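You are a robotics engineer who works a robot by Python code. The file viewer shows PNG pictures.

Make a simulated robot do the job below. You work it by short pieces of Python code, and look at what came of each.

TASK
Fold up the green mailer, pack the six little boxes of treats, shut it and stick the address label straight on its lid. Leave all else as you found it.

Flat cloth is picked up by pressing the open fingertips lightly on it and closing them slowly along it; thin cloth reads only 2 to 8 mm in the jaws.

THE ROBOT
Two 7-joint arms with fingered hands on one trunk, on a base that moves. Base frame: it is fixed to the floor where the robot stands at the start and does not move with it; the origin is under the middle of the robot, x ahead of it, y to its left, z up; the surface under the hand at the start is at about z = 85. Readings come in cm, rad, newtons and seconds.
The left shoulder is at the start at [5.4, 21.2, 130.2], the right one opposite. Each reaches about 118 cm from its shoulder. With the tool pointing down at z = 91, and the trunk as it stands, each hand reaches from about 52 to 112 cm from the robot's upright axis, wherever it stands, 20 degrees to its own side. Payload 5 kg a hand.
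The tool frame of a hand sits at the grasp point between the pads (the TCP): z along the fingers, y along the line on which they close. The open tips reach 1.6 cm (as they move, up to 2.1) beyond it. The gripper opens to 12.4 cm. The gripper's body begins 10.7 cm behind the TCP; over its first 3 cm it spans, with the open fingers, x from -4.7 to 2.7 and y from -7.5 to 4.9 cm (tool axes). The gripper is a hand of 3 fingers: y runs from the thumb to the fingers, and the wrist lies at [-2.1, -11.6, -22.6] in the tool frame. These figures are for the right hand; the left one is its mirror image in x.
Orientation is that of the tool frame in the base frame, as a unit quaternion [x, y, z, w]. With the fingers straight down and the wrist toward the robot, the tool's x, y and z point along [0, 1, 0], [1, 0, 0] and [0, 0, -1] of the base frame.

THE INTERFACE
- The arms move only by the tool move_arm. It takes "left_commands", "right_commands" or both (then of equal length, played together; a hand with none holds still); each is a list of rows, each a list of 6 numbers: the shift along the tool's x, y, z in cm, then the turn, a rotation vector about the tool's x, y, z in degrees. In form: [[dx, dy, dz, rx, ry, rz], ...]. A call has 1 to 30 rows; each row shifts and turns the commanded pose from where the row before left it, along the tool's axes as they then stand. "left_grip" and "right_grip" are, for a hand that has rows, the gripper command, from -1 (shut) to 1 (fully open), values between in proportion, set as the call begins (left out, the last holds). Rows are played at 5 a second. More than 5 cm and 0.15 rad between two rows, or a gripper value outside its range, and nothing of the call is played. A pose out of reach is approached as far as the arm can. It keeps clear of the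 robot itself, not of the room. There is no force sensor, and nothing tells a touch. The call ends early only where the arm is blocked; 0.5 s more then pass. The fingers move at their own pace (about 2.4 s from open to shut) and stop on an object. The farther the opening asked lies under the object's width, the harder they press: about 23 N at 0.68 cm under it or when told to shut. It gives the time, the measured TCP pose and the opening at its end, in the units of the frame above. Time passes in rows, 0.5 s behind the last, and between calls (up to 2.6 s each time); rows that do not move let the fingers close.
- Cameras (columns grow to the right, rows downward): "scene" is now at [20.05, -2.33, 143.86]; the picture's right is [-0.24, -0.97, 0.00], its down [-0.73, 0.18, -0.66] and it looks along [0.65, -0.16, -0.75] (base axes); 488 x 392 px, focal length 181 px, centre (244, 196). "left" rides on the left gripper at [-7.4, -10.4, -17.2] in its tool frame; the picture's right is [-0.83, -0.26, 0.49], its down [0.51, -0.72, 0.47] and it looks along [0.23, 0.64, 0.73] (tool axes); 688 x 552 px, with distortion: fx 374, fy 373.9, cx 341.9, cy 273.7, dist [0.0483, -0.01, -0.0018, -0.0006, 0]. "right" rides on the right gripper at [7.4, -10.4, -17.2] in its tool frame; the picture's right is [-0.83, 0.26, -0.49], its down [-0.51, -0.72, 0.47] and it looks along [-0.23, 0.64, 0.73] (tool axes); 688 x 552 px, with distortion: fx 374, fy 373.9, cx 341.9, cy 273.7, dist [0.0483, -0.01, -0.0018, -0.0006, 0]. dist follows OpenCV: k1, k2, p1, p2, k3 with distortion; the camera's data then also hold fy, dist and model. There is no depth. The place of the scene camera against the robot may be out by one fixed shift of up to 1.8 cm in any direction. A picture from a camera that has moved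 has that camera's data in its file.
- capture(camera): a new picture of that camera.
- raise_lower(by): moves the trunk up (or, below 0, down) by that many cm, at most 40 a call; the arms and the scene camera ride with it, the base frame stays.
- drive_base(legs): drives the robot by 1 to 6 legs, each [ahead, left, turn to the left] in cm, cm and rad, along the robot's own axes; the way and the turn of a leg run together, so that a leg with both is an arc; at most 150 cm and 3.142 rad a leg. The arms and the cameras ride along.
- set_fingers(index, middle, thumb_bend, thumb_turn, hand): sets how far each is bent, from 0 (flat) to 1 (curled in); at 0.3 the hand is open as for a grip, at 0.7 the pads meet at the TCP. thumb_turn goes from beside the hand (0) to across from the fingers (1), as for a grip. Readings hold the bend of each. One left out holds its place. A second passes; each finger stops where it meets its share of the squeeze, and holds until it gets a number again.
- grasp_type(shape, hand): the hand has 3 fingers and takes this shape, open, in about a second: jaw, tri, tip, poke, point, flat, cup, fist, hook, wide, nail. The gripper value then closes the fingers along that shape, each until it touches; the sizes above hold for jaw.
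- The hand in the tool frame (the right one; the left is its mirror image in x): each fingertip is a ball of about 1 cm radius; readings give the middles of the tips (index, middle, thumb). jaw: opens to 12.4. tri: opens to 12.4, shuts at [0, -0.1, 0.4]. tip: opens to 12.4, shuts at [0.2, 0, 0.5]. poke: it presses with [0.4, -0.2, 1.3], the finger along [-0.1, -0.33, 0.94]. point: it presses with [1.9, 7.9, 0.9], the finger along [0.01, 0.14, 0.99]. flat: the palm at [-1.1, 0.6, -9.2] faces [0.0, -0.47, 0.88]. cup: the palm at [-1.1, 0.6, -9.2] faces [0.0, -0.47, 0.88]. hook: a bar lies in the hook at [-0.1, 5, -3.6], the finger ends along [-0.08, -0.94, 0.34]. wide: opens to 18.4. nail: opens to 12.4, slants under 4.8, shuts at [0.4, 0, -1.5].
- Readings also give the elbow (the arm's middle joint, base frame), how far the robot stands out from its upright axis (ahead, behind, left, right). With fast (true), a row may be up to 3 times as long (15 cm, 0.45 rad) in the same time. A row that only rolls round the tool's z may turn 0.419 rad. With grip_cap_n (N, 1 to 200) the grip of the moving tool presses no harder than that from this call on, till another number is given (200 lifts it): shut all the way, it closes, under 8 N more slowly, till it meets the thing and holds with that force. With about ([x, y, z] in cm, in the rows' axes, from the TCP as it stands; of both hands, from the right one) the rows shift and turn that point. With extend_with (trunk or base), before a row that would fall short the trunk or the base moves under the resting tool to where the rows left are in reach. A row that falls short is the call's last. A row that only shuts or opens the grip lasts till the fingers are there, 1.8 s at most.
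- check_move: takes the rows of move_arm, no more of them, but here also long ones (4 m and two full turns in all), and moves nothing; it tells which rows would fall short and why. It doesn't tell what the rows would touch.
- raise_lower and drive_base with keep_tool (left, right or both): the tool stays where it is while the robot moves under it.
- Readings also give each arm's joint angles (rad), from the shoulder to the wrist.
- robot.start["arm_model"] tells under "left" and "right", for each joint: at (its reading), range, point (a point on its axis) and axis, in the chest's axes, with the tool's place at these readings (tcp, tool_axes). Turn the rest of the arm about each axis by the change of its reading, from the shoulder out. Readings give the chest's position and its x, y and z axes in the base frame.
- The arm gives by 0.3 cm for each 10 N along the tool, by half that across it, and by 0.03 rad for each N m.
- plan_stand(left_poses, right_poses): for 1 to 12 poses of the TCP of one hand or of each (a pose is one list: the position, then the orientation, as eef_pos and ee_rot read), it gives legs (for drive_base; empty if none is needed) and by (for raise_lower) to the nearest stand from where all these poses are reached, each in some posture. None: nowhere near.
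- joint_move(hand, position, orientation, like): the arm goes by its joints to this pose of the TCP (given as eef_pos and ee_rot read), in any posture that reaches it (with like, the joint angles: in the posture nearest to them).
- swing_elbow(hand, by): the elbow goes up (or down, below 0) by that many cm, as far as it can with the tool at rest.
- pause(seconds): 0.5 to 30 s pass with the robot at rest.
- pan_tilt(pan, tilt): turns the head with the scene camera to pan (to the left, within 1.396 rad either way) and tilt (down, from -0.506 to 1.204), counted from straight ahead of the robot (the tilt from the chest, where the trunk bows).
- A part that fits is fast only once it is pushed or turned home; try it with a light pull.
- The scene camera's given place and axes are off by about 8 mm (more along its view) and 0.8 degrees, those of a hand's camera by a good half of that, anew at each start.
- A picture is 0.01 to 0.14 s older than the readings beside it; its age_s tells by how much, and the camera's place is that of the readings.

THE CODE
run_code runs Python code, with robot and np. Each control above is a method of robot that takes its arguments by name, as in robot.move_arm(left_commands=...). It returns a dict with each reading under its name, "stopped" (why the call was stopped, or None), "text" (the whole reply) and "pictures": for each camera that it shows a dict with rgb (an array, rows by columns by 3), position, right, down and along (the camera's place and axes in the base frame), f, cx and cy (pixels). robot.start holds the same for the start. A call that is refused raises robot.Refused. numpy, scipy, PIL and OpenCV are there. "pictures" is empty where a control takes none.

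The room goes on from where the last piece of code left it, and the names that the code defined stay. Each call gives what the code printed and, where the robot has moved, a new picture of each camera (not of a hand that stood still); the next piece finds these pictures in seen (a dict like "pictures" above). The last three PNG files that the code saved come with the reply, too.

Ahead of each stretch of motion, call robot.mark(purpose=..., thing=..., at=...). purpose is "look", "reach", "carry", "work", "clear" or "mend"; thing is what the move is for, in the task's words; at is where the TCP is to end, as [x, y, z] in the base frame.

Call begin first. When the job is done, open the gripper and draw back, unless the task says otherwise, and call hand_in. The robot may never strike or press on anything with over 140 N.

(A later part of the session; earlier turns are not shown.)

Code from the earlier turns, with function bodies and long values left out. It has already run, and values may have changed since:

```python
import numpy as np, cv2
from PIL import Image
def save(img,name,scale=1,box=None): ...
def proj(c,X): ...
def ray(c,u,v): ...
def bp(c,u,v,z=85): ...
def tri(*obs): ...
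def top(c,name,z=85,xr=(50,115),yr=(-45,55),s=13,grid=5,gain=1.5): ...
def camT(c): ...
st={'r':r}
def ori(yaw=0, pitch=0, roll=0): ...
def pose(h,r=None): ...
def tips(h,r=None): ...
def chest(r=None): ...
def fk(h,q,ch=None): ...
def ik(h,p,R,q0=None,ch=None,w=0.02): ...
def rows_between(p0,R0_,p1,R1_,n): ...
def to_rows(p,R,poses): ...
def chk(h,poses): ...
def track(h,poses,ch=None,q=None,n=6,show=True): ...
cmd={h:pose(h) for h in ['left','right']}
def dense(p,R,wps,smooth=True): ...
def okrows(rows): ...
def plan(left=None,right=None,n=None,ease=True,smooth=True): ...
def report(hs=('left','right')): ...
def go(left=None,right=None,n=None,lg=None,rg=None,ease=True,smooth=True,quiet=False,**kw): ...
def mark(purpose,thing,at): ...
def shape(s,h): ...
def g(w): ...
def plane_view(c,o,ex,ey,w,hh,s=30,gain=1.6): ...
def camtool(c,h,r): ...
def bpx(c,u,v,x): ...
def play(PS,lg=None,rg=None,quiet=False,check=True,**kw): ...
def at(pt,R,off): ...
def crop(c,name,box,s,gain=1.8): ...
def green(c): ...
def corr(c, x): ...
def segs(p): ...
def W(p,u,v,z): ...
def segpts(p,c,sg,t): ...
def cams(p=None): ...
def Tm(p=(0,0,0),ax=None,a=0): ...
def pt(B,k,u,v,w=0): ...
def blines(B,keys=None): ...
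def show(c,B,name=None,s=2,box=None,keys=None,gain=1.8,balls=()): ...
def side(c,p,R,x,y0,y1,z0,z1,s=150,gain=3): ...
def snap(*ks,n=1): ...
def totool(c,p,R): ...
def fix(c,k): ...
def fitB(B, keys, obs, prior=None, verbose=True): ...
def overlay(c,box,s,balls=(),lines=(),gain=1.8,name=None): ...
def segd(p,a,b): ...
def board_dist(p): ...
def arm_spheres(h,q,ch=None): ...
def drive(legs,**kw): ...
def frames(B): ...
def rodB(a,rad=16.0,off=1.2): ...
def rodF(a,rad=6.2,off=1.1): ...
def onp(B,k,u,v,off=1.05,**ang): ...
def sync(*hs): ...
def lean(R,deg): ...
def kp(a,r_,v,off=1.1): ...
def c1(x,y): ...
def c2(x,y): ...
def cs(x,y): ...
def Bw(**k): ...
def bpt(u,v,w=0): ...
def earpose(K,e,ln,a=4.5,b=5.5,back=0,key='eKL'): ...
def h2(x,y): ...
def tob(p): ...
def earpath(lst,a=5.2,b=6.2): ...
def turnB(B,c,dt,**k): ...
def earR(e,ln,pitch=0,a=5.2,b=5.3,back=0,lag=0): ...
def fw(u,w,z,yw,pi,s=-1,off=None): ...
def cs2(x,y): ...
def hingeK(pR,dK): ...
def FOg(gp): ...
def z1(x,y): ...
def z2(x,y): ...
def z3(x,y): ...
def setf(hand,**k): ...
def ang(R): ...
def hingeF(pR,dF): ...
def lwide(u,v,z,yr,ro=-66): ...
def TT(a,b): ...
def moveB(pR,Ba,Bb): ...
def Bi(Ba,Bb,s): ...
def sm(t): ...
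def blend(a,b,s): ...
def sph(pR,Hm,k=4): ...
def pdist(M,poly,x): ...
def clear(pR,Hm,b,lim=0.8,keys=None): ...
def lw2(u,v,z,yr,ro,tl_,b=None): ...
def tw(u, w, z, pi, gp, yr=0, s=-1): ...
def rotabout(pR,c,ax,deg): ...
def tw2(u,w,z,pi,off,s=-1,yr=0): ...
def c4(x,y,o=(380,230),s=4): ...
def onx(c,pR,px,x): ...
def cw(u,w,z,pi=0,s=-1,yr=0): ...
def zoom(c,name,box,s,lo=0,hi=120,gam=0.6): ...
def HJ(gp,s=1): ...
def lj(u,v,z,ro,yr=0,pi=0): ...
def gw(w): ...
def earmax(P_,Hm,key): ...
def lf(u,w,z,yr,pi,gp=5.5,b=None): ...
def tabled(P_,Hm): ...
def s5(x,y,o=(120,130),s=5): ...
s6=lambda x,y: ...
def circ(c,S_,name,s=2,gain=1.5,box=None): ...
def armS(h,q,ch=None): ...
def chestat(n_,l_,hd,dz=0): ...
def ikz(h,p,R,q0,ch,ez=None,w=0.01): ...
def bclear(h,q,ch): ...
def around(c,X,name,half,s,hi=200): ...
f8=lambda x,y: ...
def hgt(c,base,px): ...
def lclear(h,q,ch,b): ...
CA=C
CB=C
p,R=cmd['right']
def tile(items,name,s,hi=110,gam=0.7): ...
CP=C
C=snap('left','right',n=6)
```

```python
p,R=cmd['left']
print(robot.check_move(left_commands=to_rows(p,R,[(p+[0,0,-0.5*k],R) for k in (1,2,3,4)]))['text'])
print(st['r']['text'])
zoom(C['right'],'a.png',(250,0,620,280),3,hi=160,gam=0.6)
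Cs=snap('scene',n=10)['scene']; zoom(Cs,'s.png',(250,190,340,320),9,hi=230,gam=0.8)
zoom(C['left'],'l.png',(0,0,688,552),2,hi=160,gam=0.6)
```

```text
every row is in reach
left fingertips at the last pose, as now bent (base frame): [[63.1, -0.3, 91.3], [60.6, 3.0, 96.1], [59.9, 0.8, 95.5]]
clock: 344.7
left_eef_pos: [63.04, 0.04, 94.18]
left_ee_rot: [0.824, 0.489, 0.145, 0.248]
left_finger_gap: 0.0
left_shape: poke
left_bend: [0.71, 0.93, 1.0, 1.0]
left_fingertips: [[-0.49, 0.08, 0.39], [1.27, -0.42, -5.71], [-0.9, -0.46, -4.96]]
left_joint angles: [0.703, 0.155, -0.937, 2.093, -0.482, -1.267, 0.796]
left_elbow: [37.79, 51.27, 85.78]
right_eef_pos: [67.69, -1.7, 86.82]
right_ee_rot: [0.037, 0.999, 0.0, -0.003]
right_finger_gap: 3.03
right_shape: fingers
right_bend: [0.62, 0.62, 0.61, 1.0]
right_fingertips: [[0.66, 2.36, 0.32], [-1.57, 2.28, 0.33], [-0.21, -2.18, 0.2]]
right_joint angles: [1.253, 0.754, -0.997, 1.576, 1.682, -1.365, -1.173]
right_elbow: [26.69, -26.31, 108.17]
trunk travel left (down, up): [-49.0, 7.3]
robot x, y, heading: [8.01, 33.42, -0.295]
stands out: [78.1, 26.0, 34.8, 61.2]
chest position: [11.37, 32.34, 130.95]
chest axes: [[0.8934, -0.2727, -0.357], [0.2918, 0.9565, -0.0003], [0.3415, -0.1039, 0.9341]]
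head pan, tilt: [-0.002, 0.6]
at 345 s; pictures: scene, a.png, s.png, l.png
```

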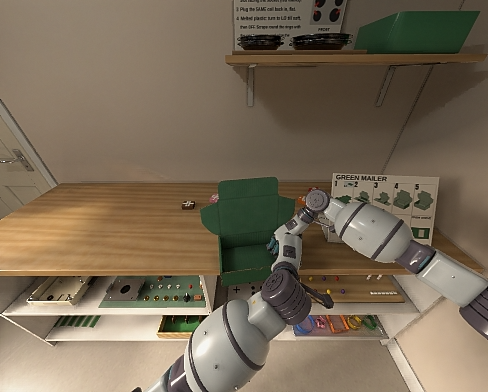

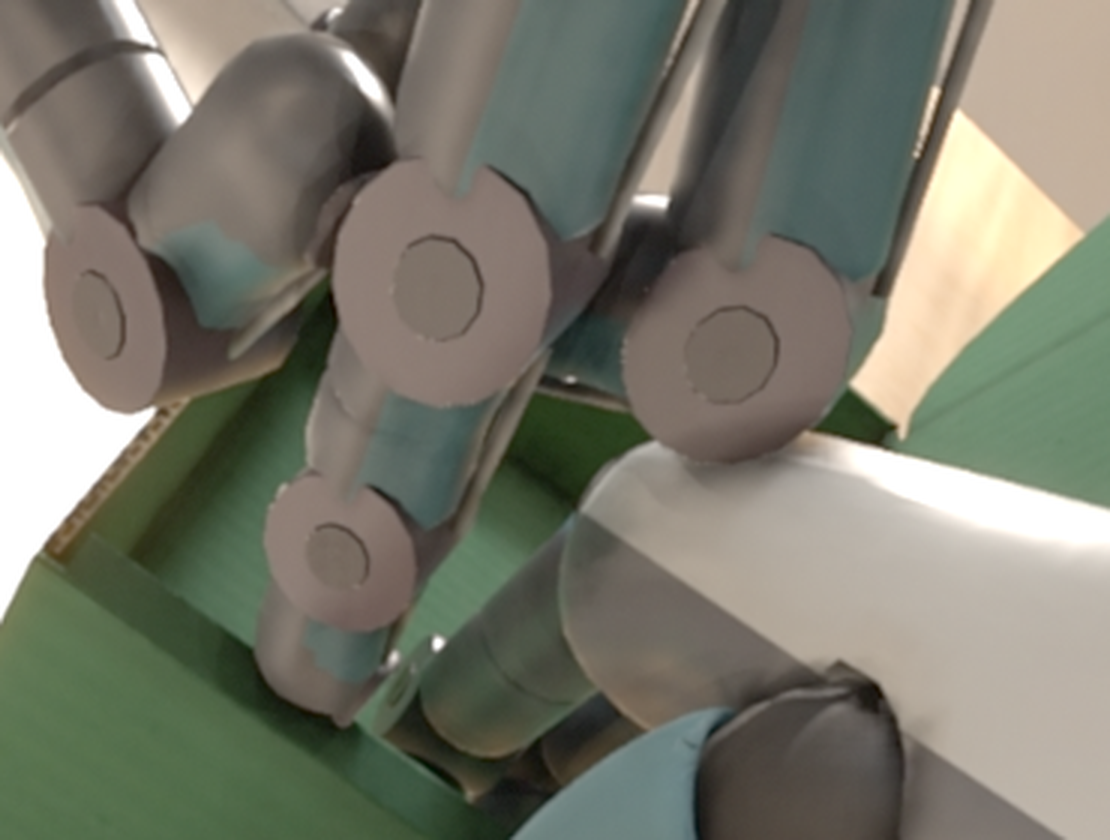

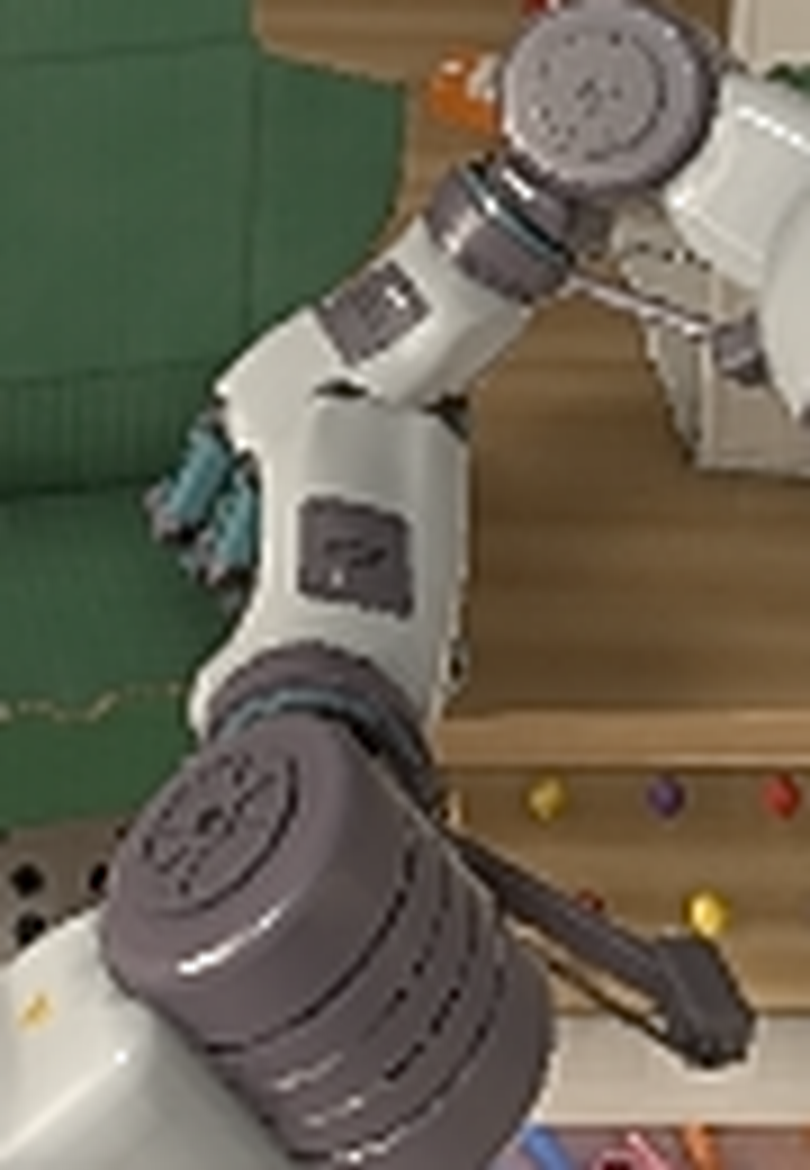

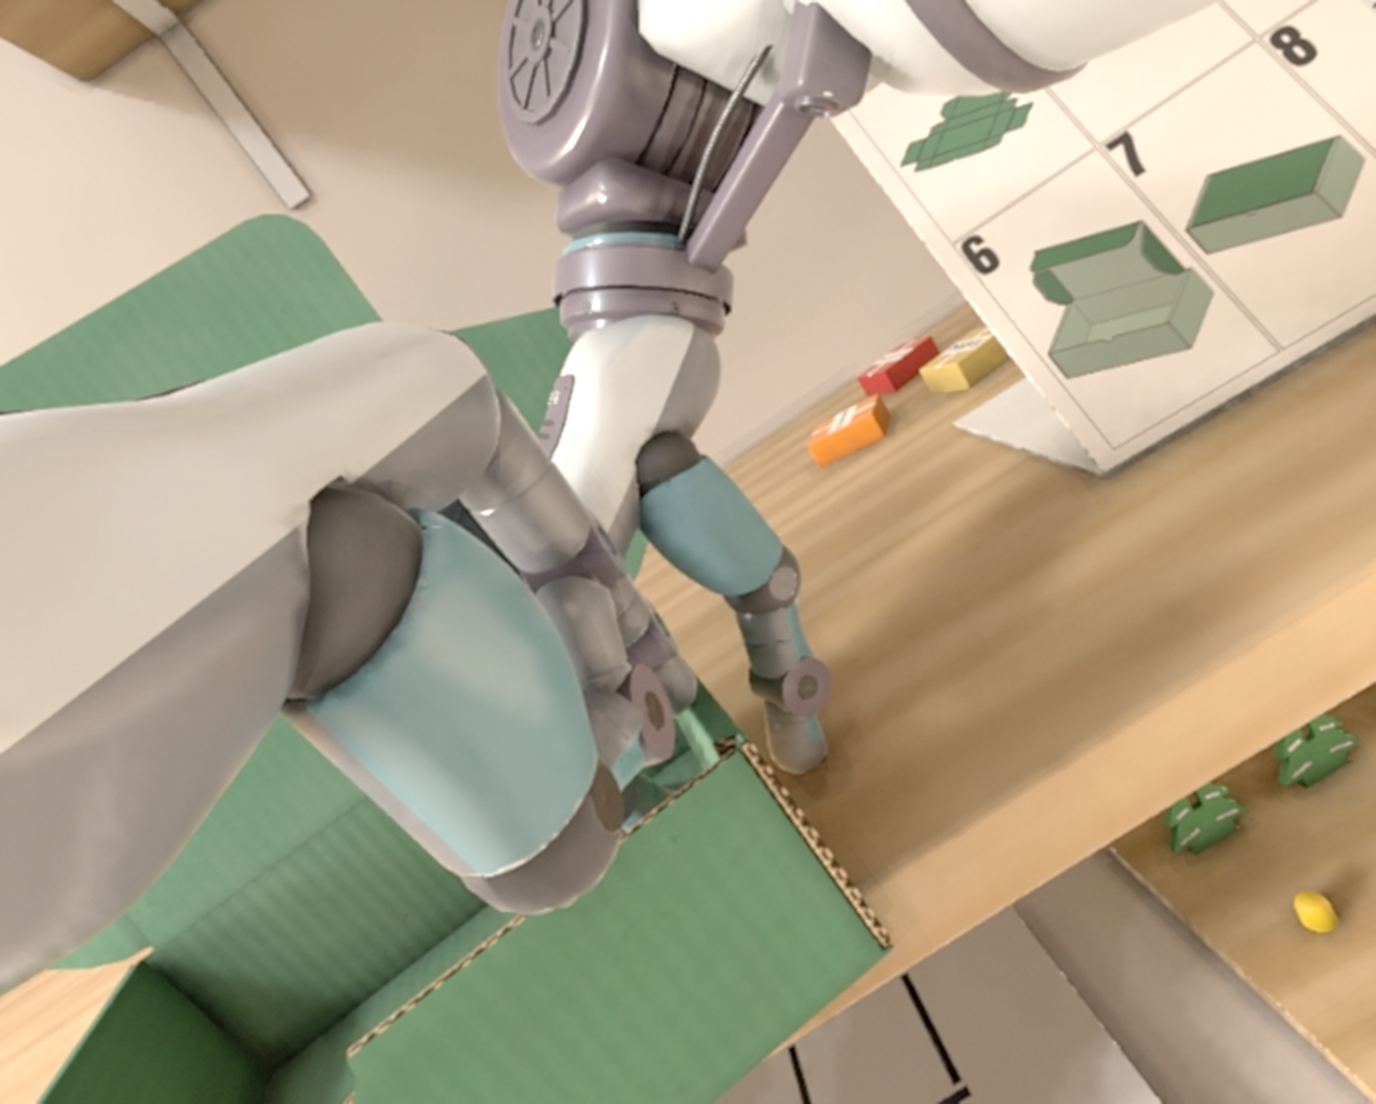

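```python
CP=C
p,R=cmd['right']
mark('work','green mailer, right inner wall: press out against the ears',p)
r=go(right=[(p,R)],n=8,rg=-1,grip_cap_n=5); report(['left'])
C=snap('left','right',n=6)
tile([(CP['left'],(335,345,395,395)),(C['left'],(335,345,395,395))],'a.png',13)
tile([(CP['right'],(250,160,310,210)),(C['right'],(250,160,310,210))],'b.png',13,hi=80)
```

```text
rows 8
right p [65.01 18.7  86.86] dev [ 0.07 -0.21  0.16] rot [-0.09  0.33  0.1 ] gap 2.36 jaw elbow [ 33.4  -17.01 108.17] 
   tips [[63.65, 20.99, 86.44], [66.04, 21.43, 86.48], [65.25, 17.51, 86.52]] tool [[0.79, 2.54, 0.42], [-1.64, 2.41, 0.37], [0.04, -1.21, 0.34]] 
   q [1.253, 0.754, -0.997, 1.576, 1.682, -1.365, -1.173]
left p [60.12 19.1  94.17] dev [ 0.12 -0.17  0.84] rot [-0.27 -0.33 -0.05] gap 0.0 poke elbow [20.52 60.3  85.78] 
   tips [[60.3, 18.57, 93.89], [56.94, 21.04, 98.7], [56.89, 18.83, 98.06]] tool [[-0.49, 0.08, 0.39], [1.27, -0.42, -5.71], [-0.9, -0.46, -4.96]] 
   q [0.705, 0.155, -0.937, 2.093, -0.482, -1.267, 0.796]
at 347 s; pictures: scene, right, a.png, b.png
```

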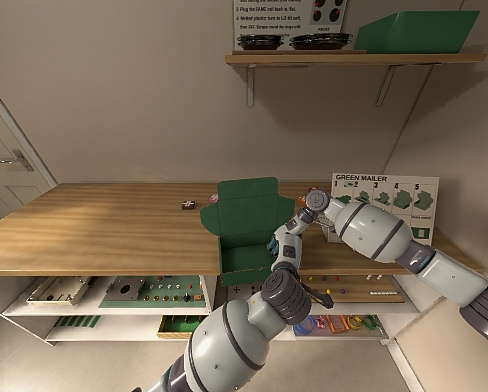

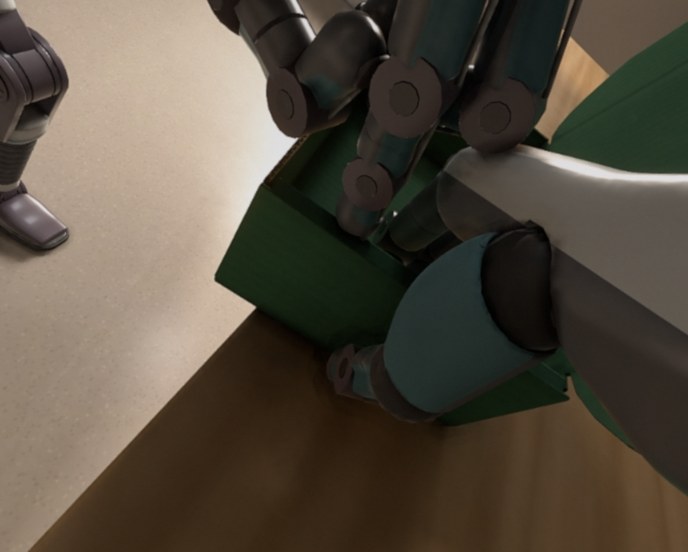

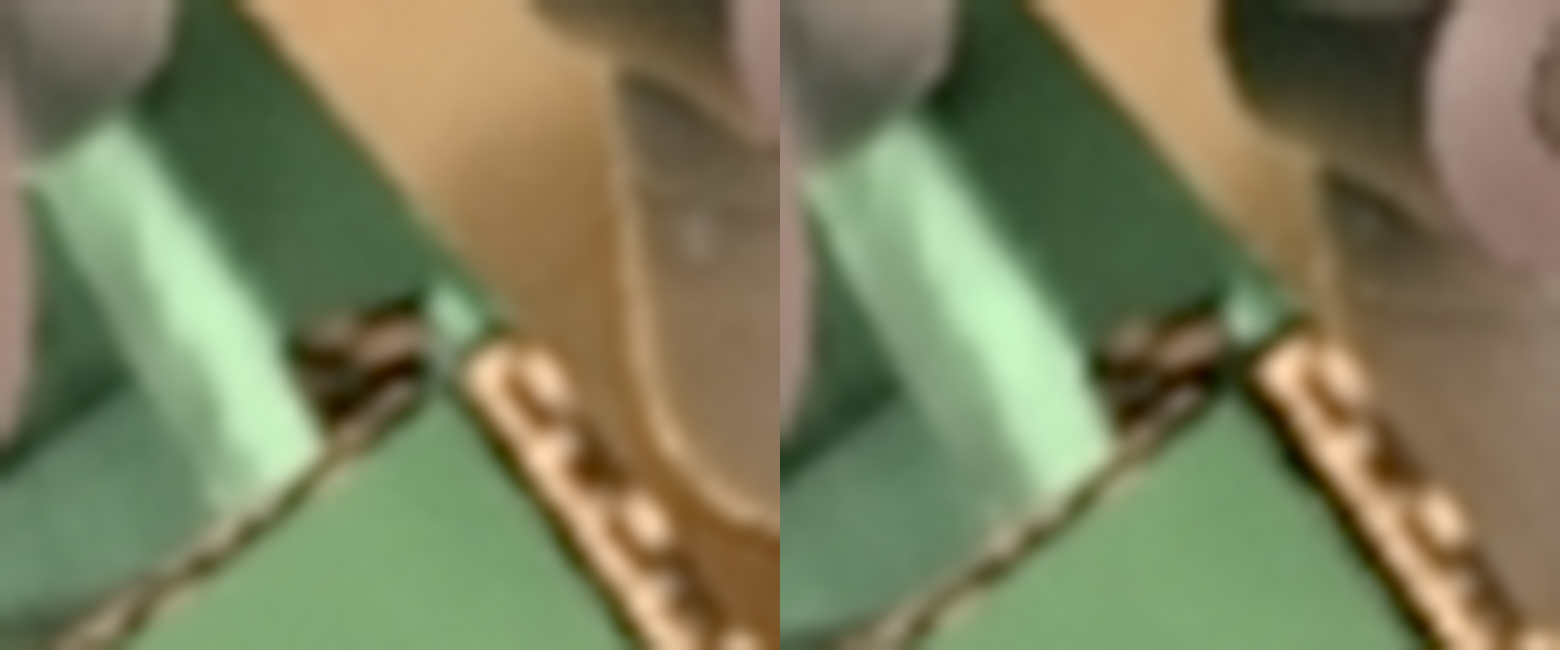

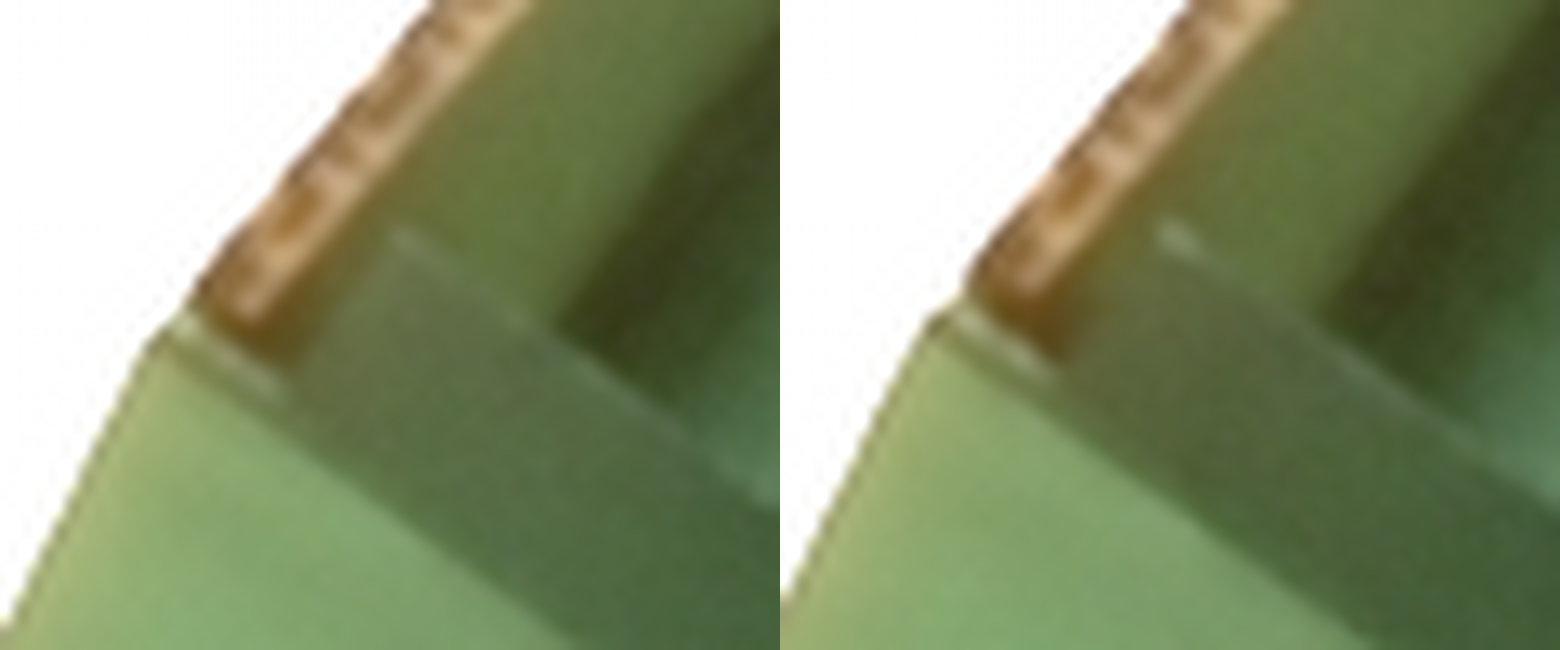

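```python
CP=C
p,R=cmd['right']; pl,Rl=cmd['left']
r=go(right=[(p,R)],left=[(pl+[0,0,0.2],Rl)],n=6,rg=-1,grip_cap_n=12)
C=snap('left','right',n=6)
tile([(CP['left'],(335,345,395,395)),(C['left'],(335,345,395,395))],'a.png',13)
tile([(CP['right'],(250,160,310,210)),(C['right'],(250,160,310,210))],'b.png',13,hi=80)
```

```text
rows 6
left p [60.04 19.2  94.28] dev [ 0.05 -0.07  0.75] rot [-0.21 -0.43  0.03] gap 0.0 poke elbow [20.67 60.21 86.12] 
   tips [[60.17, 18.66, 94.07], [56.85, 21.13, 98.81], [56.81, 18.92, 98.17]] tool [[-0.51, 0.07, 0.3], [1.27, -0.42, -5.71], [-0.9, -0.46, -4.96]] 
   q [0.705, 0.155, -0.937, 2.091, -0.482, -1.271, 0.794]
right p [65.01 18.7  86.89] dev [ 0.07 -0.21  0.19] rot [-0.2   0.3   0.22] gap 1.65 jaw elbow [ 33.4  -17.01 108.17] 
   tips [[63.67, 20.63, 86.37], [66.07, 21.26, 86.48], [65.2, 17.73, 86.58]] tool [[0.85, 2.19, 0.52], [-1.63, 2.24, 0.4], [0.04, -0.99, 0.31]] 
   q [1.253, 0.754, -0.997, 1.576, 1.684, -1.367, -1.173]
at 349 s; pictures: scene, right, a.png, b.png
```

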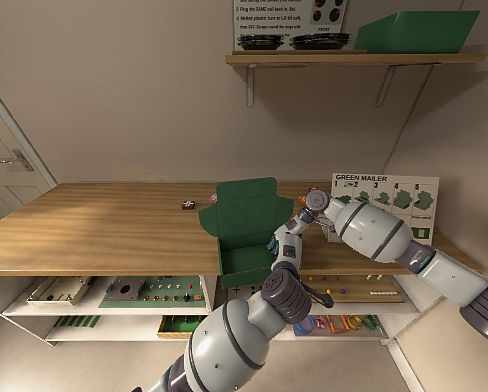

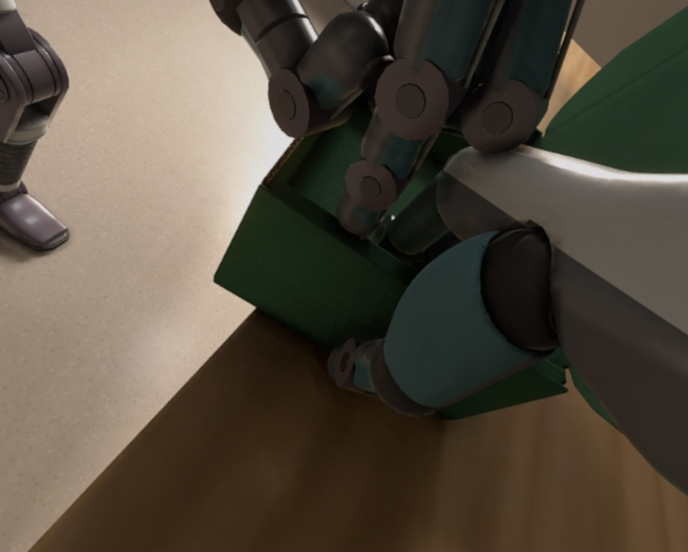

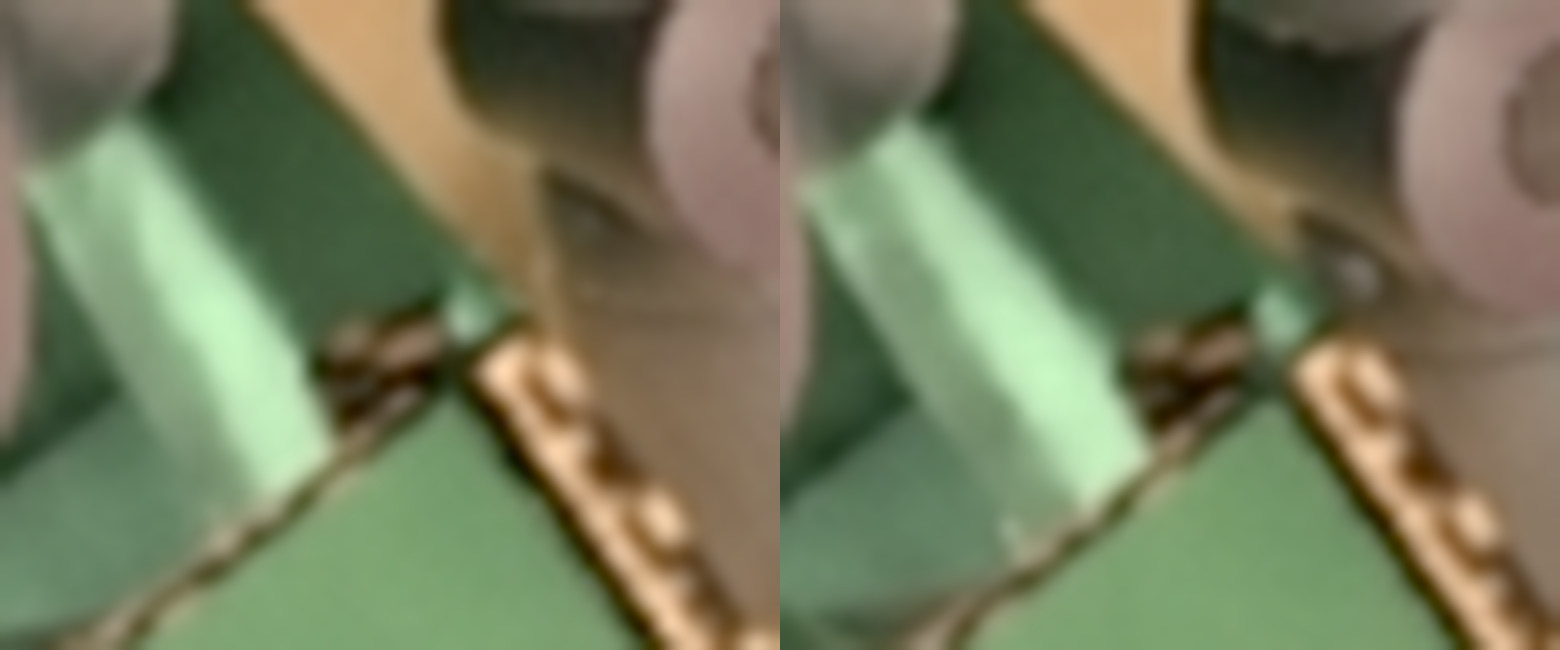

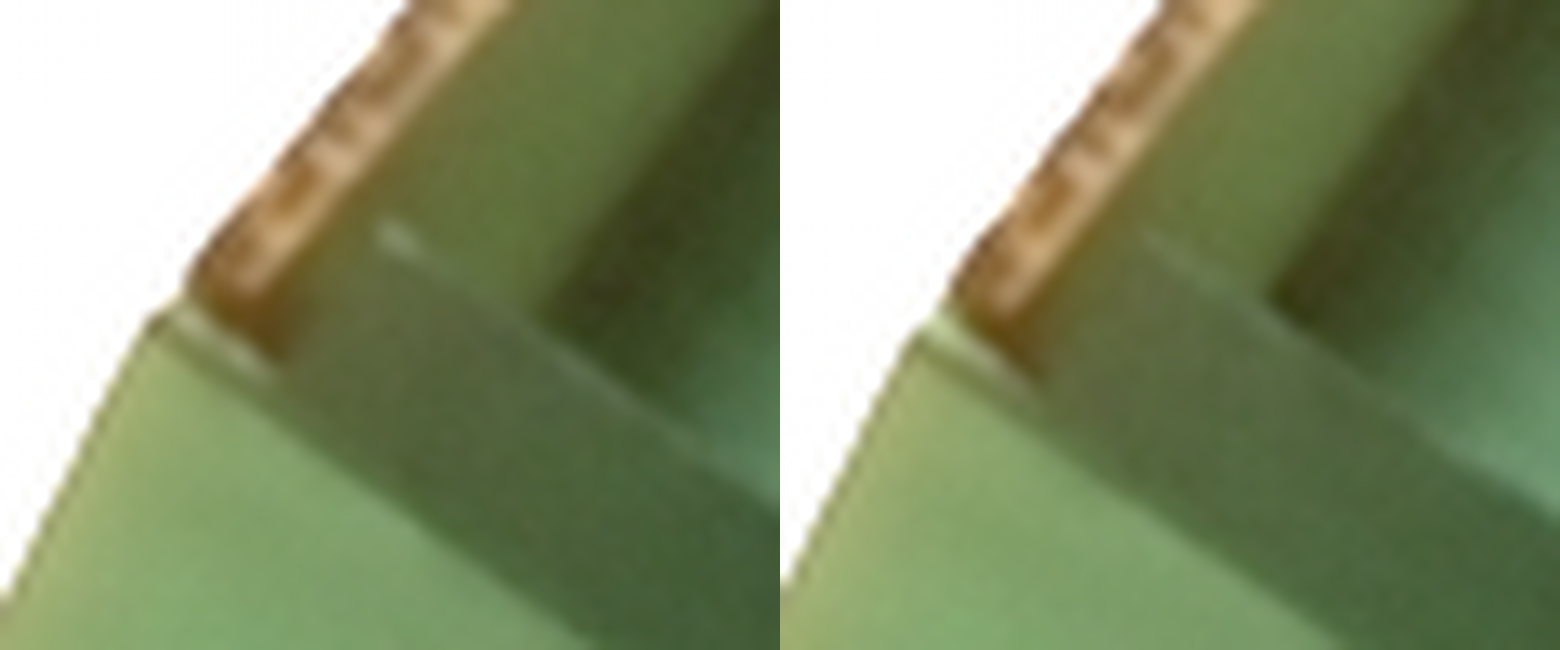

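```python
CP=C
p,R=cmd['right']; pl,Rl=cmd['left']
r=go(right=[(p,R)],left=[(pl+[0,0,0.1],Rl)],n=6,rg=-1,grip_cap_n=200)
C=snap('left','right',n=6)
tile([(CP['left'],(335,345,395,395)),(C['left'],(335,345,395,395))],'a.png',13)
tile([(CP['right'],(250,160,310,210)),(C['right'],(250,160,310,210))],'b.png',13,hi=80)
```

```text
rows 6
left p [59.99 18.86 94.54] dev [-0.   -0.41  0.91] rot [-0.32 -0.1  -0.24] gap 0.0 poke elbow [20.81 59.74 85.8 ] 
   tips [[59.28, 18.37, 94.06], [56.84, 20.81, 99.08], [56.78, 18.61, 98.45]] tool [[-0.62, -0.77, 0.08], [1.27, -0.42, -5.71], [-0.9, -0.46, -4.96]] 
   q [0.707, 0.15, -0.937, 2.093, -0.476, -1.274, 0.791]
right p [64.94 18.87 86.81] dev [ 0.01 -0.04  0.11] rot [0.05 0.25 0.45] gap 1.42 jaw elbow [ 33.41 -16.99 108.31] 
   tips [[63.7, 20.5, 86.39], [66.04, 21.2, 86.45], [65.09, 18.37, 86.77]] tool [[0.82, 1.88, 0.43], [-1.62, 2.0, 0.36], [-0.02, -0.52, 0.04]] 
   q [1.253, 0.752, -0.997, 1.578, 1.684, -1.365, -1.175]
at 350 s; pictures: scene, a.png, b.png
```

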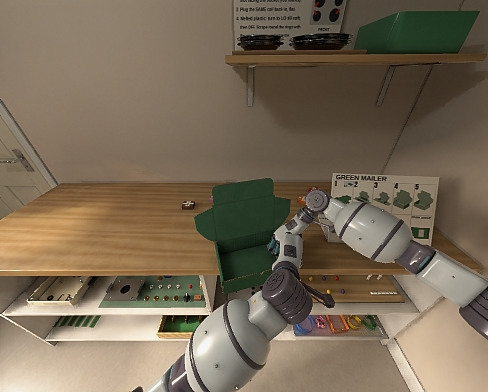

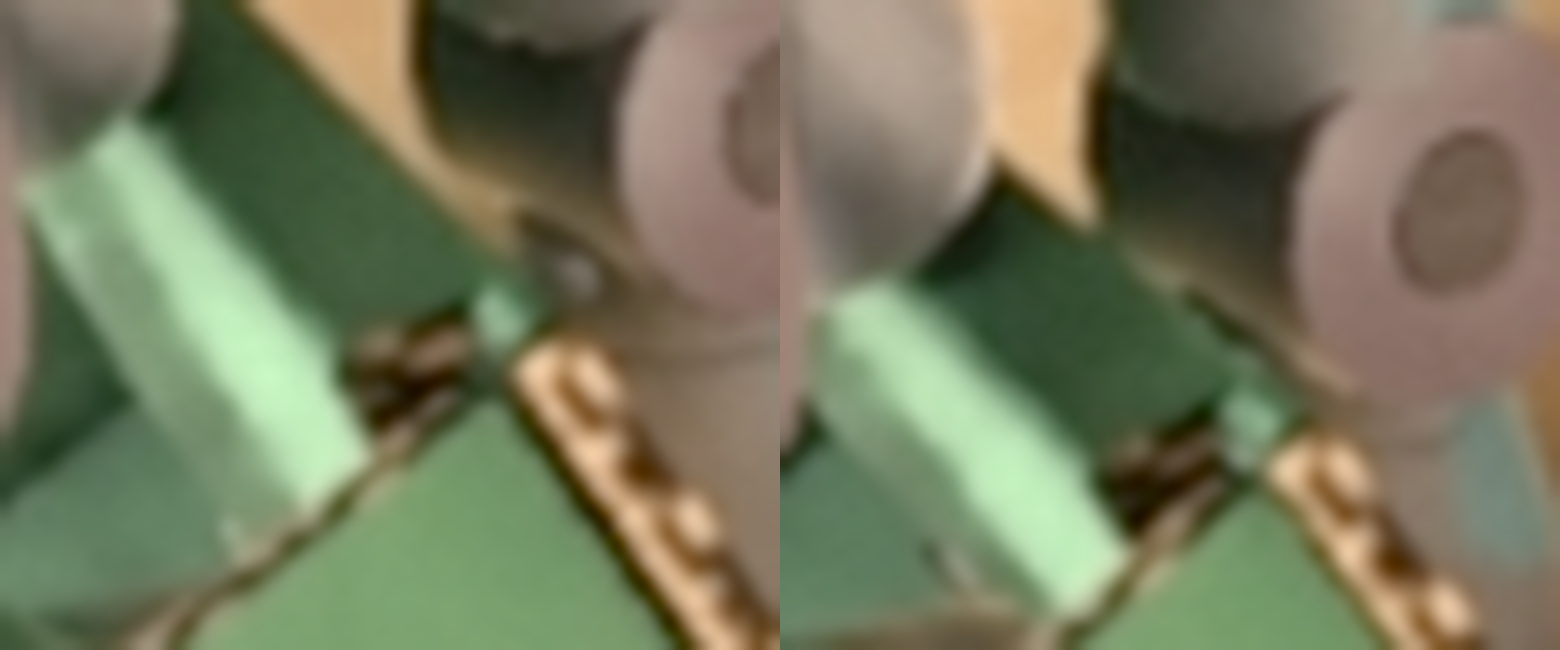

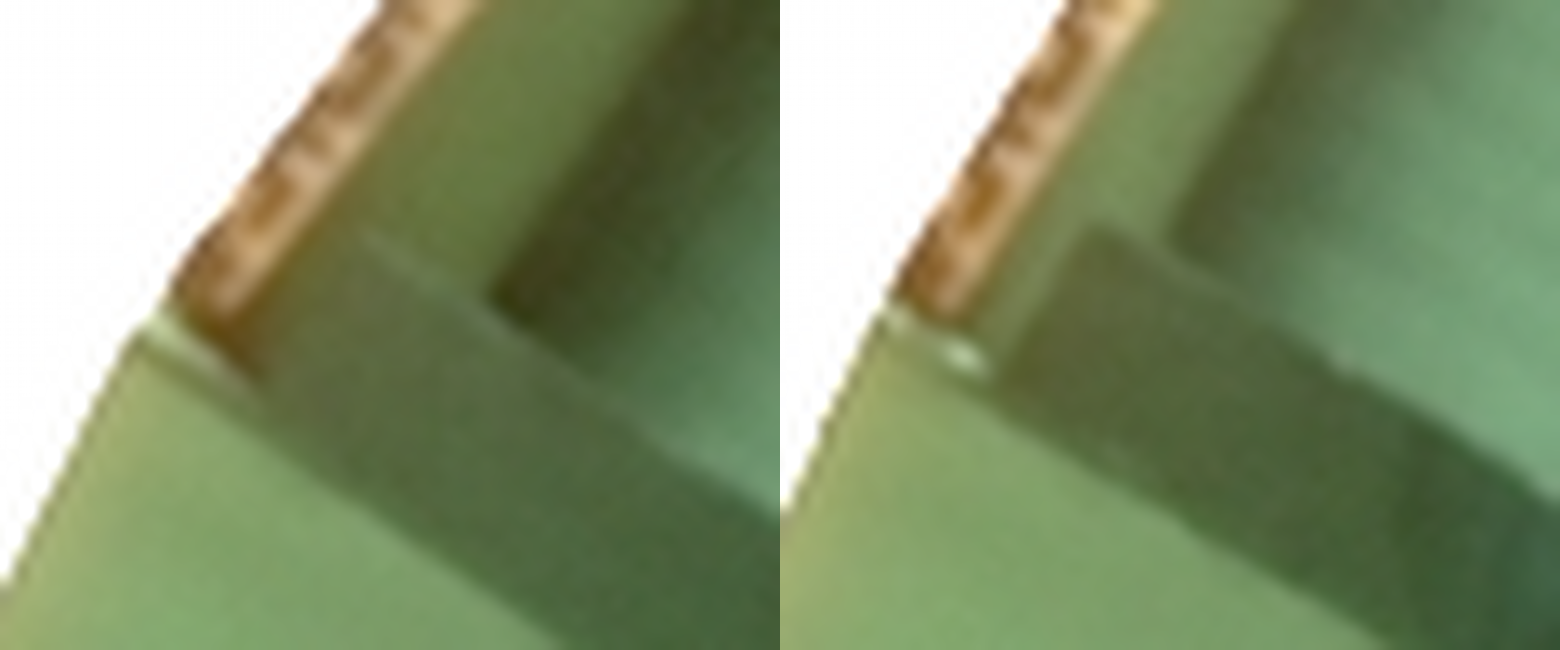

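```python
zoom(C['left'],'a.png',(290,300,430,440),8,hi=130,gam=0.6)
zoom(C['right'],'b.png',(180,0,620,460),2.5,hi=130,gam=0.6)
print(st['r']['left_bend'])
```

```text
[0.73, 0.93, 1.0, 1.0]
at 350 s; pictures: a.png, b.png
```

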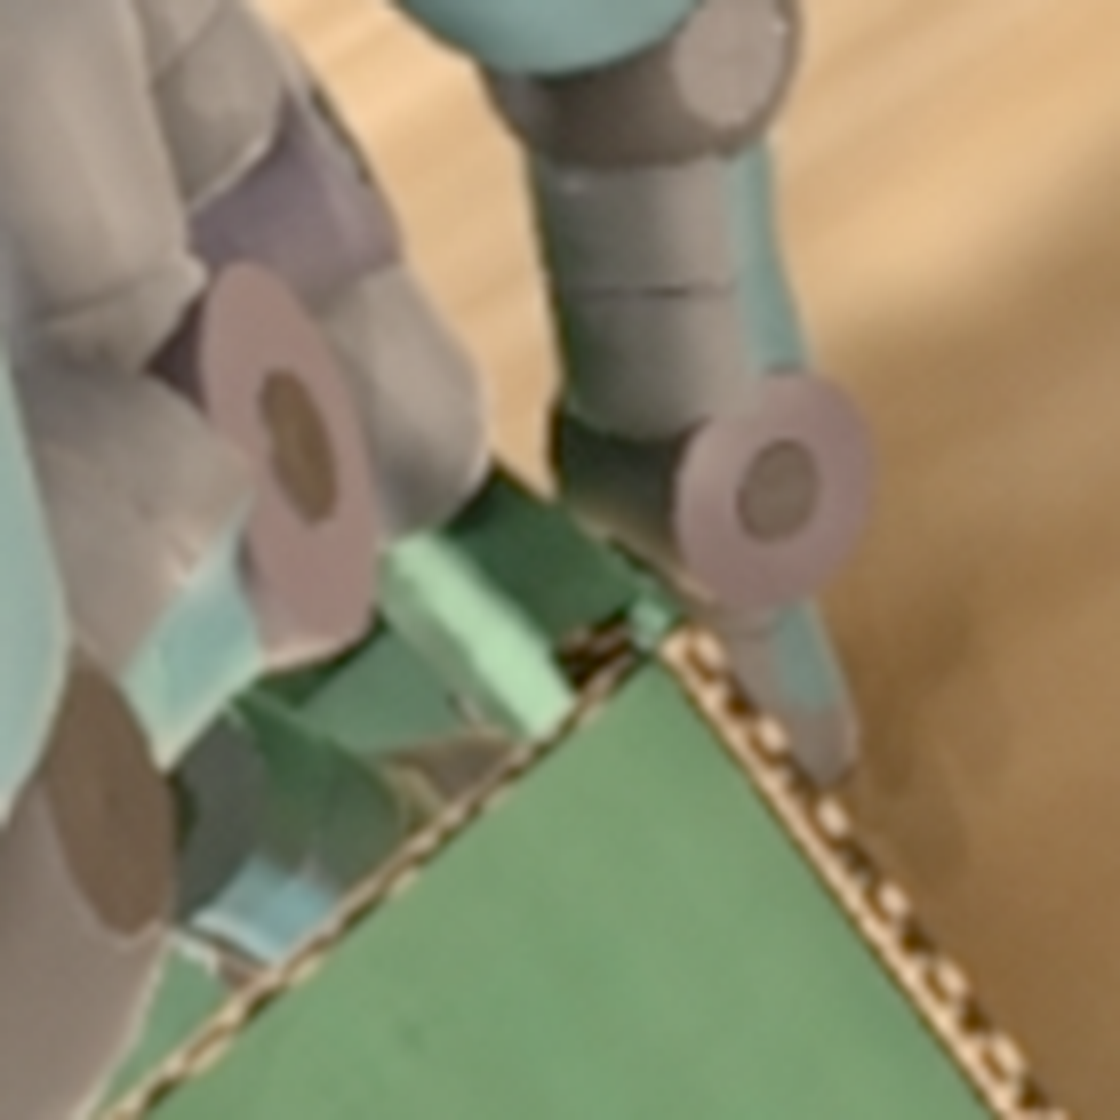

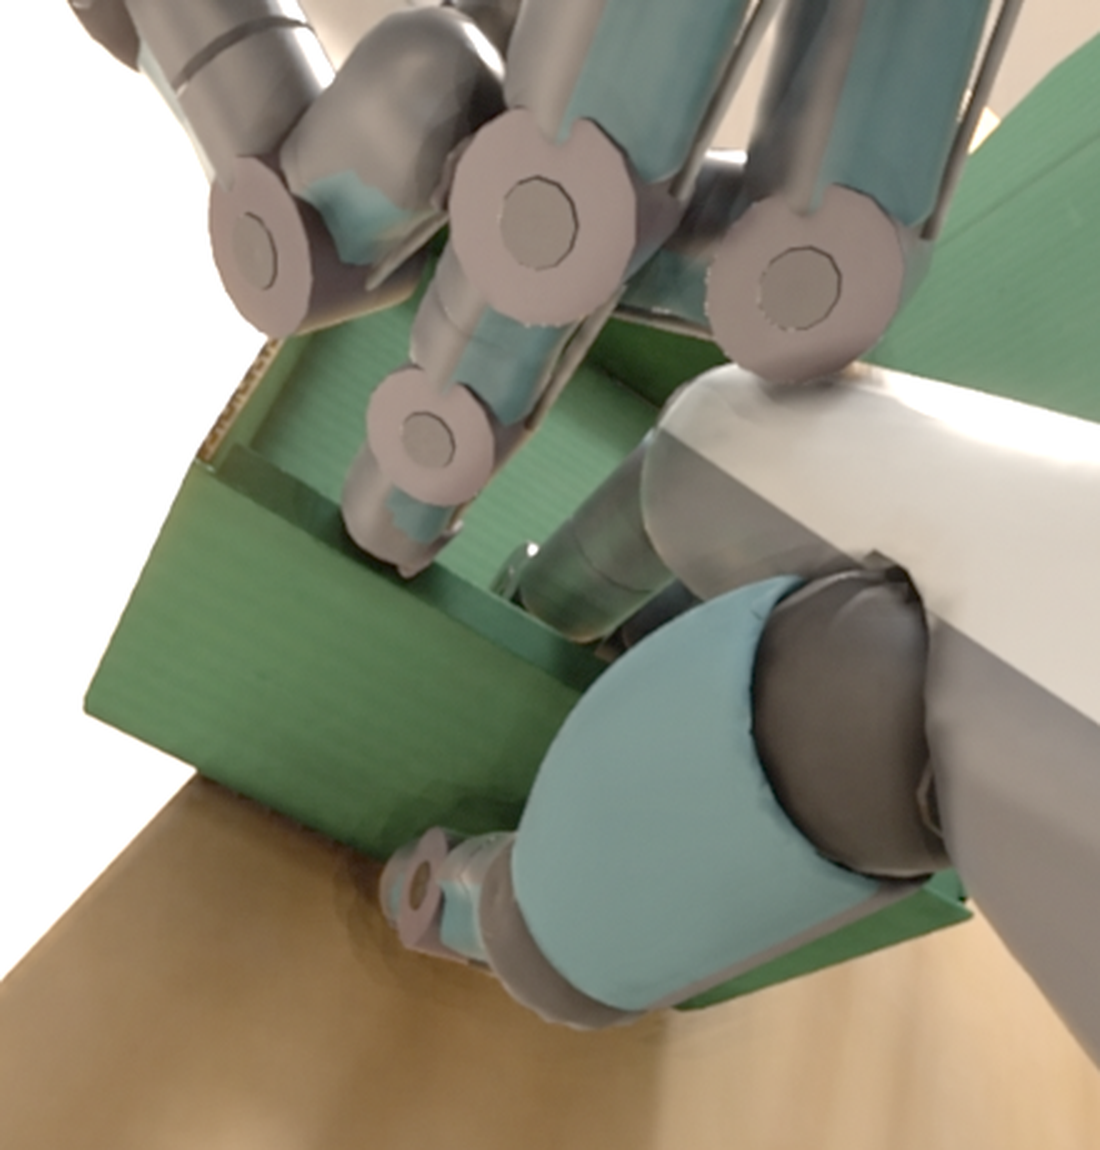

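```python
CP=C
mark('work','green mailer, right side wall: check that the tabs hold',cmd['right'][0])
setf('right',index=0.61,middle=0.61,thumb_bend=0.63); report()
C=snap('left','right',n=6)
tile([(CP['left'],(330,345,395,405)),(C['left'],(330,345,395,405))],'a.png',12)
tile([(CP['right'],(245,160,310,210)),(C['right'],(245,160,310,210))],'b.png',12,hi=80)
```

```text
right None [0.61, 0.62, 0.63, 1.0] [[0.91, 2.42, 0.62], [-1.43, 2.11, 0.6], [-0.27, -2.13, 0.35]]
left p [59.9  19.17 94.46] dev [-0.1  -0.1   0.83] rot [-0.36 -0.26 -0.08] gap 0.0 poke elbow [21.08 60.11 86.25] 
   tips [[59.22, 18.7, 94.11], [56.72, 21.11, 98.99], [56.68, 18.9, 98.36]] tool [[-0.59, -0.68, -0.02], [1.27, -0.42, -5.71], [-0.9, -0.46, -4.96]] 
   q [0.707, 0.152, -0.937, 2.093, -0.478, -1.272, 0.792]
right p [65.01 18.97 87.  ] dev [0.07 0.06 0.3 ] rot [0.08 0.14 0.22] gap 3.22 fingers elbow [ 33.43 -17.2  108.39] 
   tips [[63.56, 21.12, 86.39], [65.9, 21.36, 86.4], [65.76, 16.97, 86.65]] tool [[0.91, 2.42, 0.62], [-1.43, 2.11, 0.6], [-0.27, -2.13, 0.35]] 
   q [1.253, 0.754, -0.997, 1.578, 1.684, -1.365, -1.173]
at 351 s; pictures: scene, right, a.png, b.png
```

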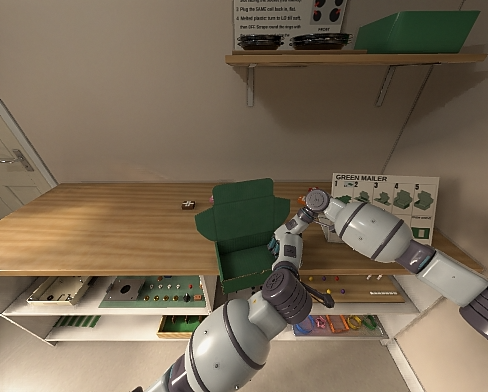

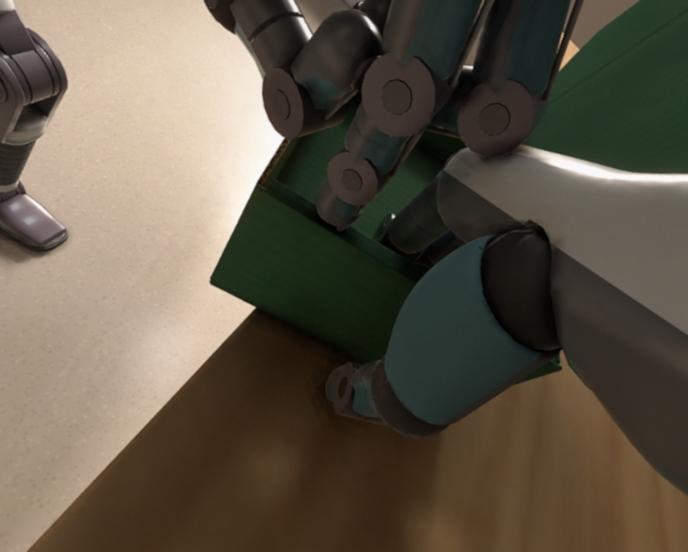

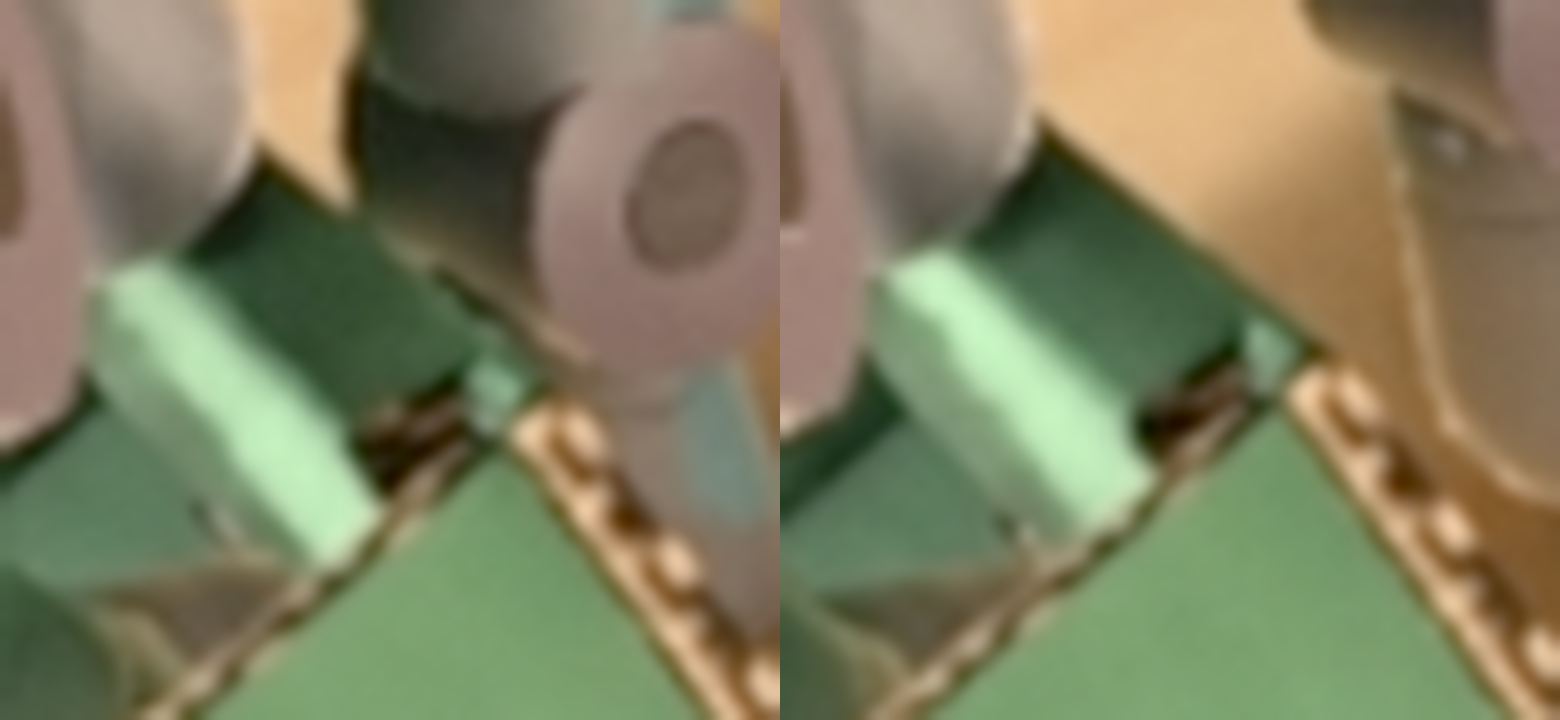

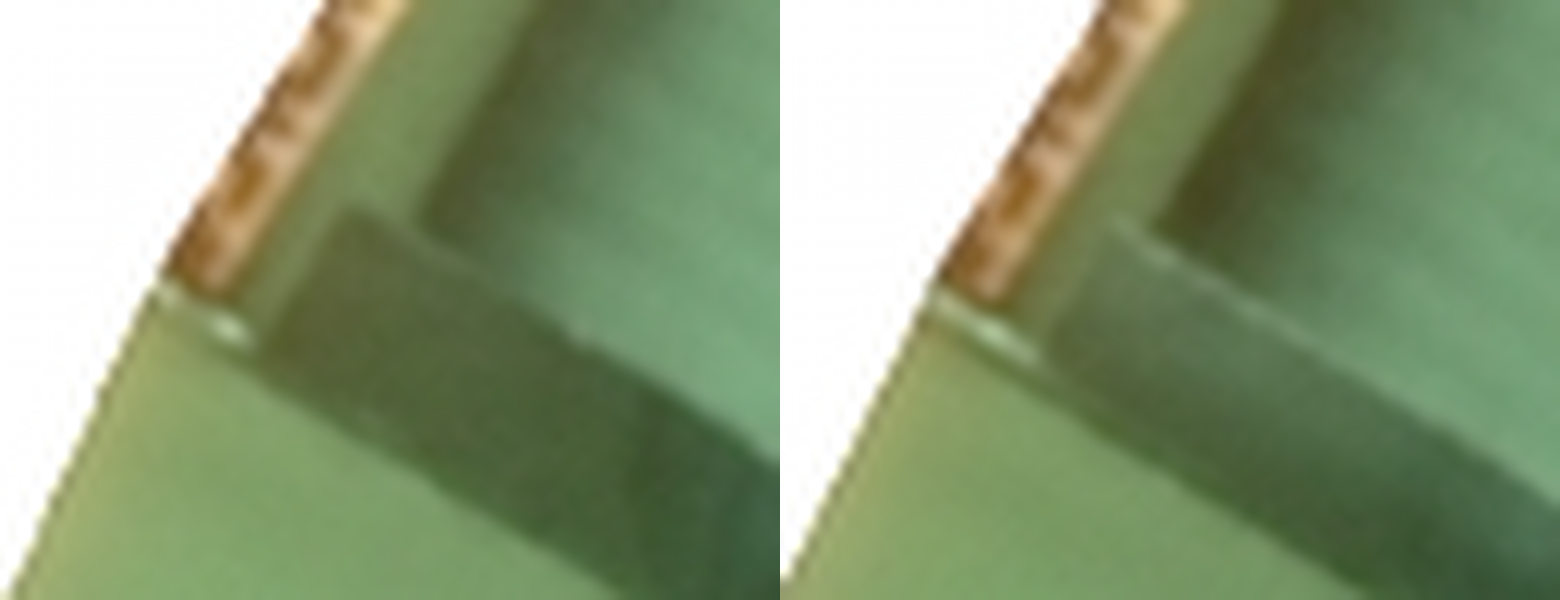

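```python
CP=C
p,R=cmd['left']
mark('clear','green mailer, top of the right inner wall',p+[0,0,3])
play({'left':[(p+np.array([0,0,d]),R) for d in (0.25,0.5,0.75,1.1,2.0,3.0)]})
C=snap('left','right','scene',n=6)
zoom(C['left'],'a.png',(290,320,430,460),8,hi=130,gam=0.6)
tile([(CP['right'],(245,160,310,210)),(C['right'],(245,160,310,210))],'b.png',12,hi=80)
zoom(C['scene'],'s.png',(185,170,325,310),7,hi=200,gam=0.7)
```

```text
rows 6
left p [59.91 19.18 96.9 ] dev [-0.08 -0.09  0.27] rot [ 0.11  0.1  -0.02] gap 0.0 poke elbow [21.58 58.92 86.12] 
   tips [[60.13, 18.75, 96.68], [56.77, 21.09, 101.47], [56.72, 18.89, 100.81]] tool [[-0.38, 0.13, 0.35], [1.27, -0.42, -5.71], [-0.9, -0.46, -4.96]] 
   q [0.728, 0.133, -0.922, 2.124, -0.449, -1.326, 0.745]
at 353 s; pictures: scene, left, a.png, b.png, s.png
```

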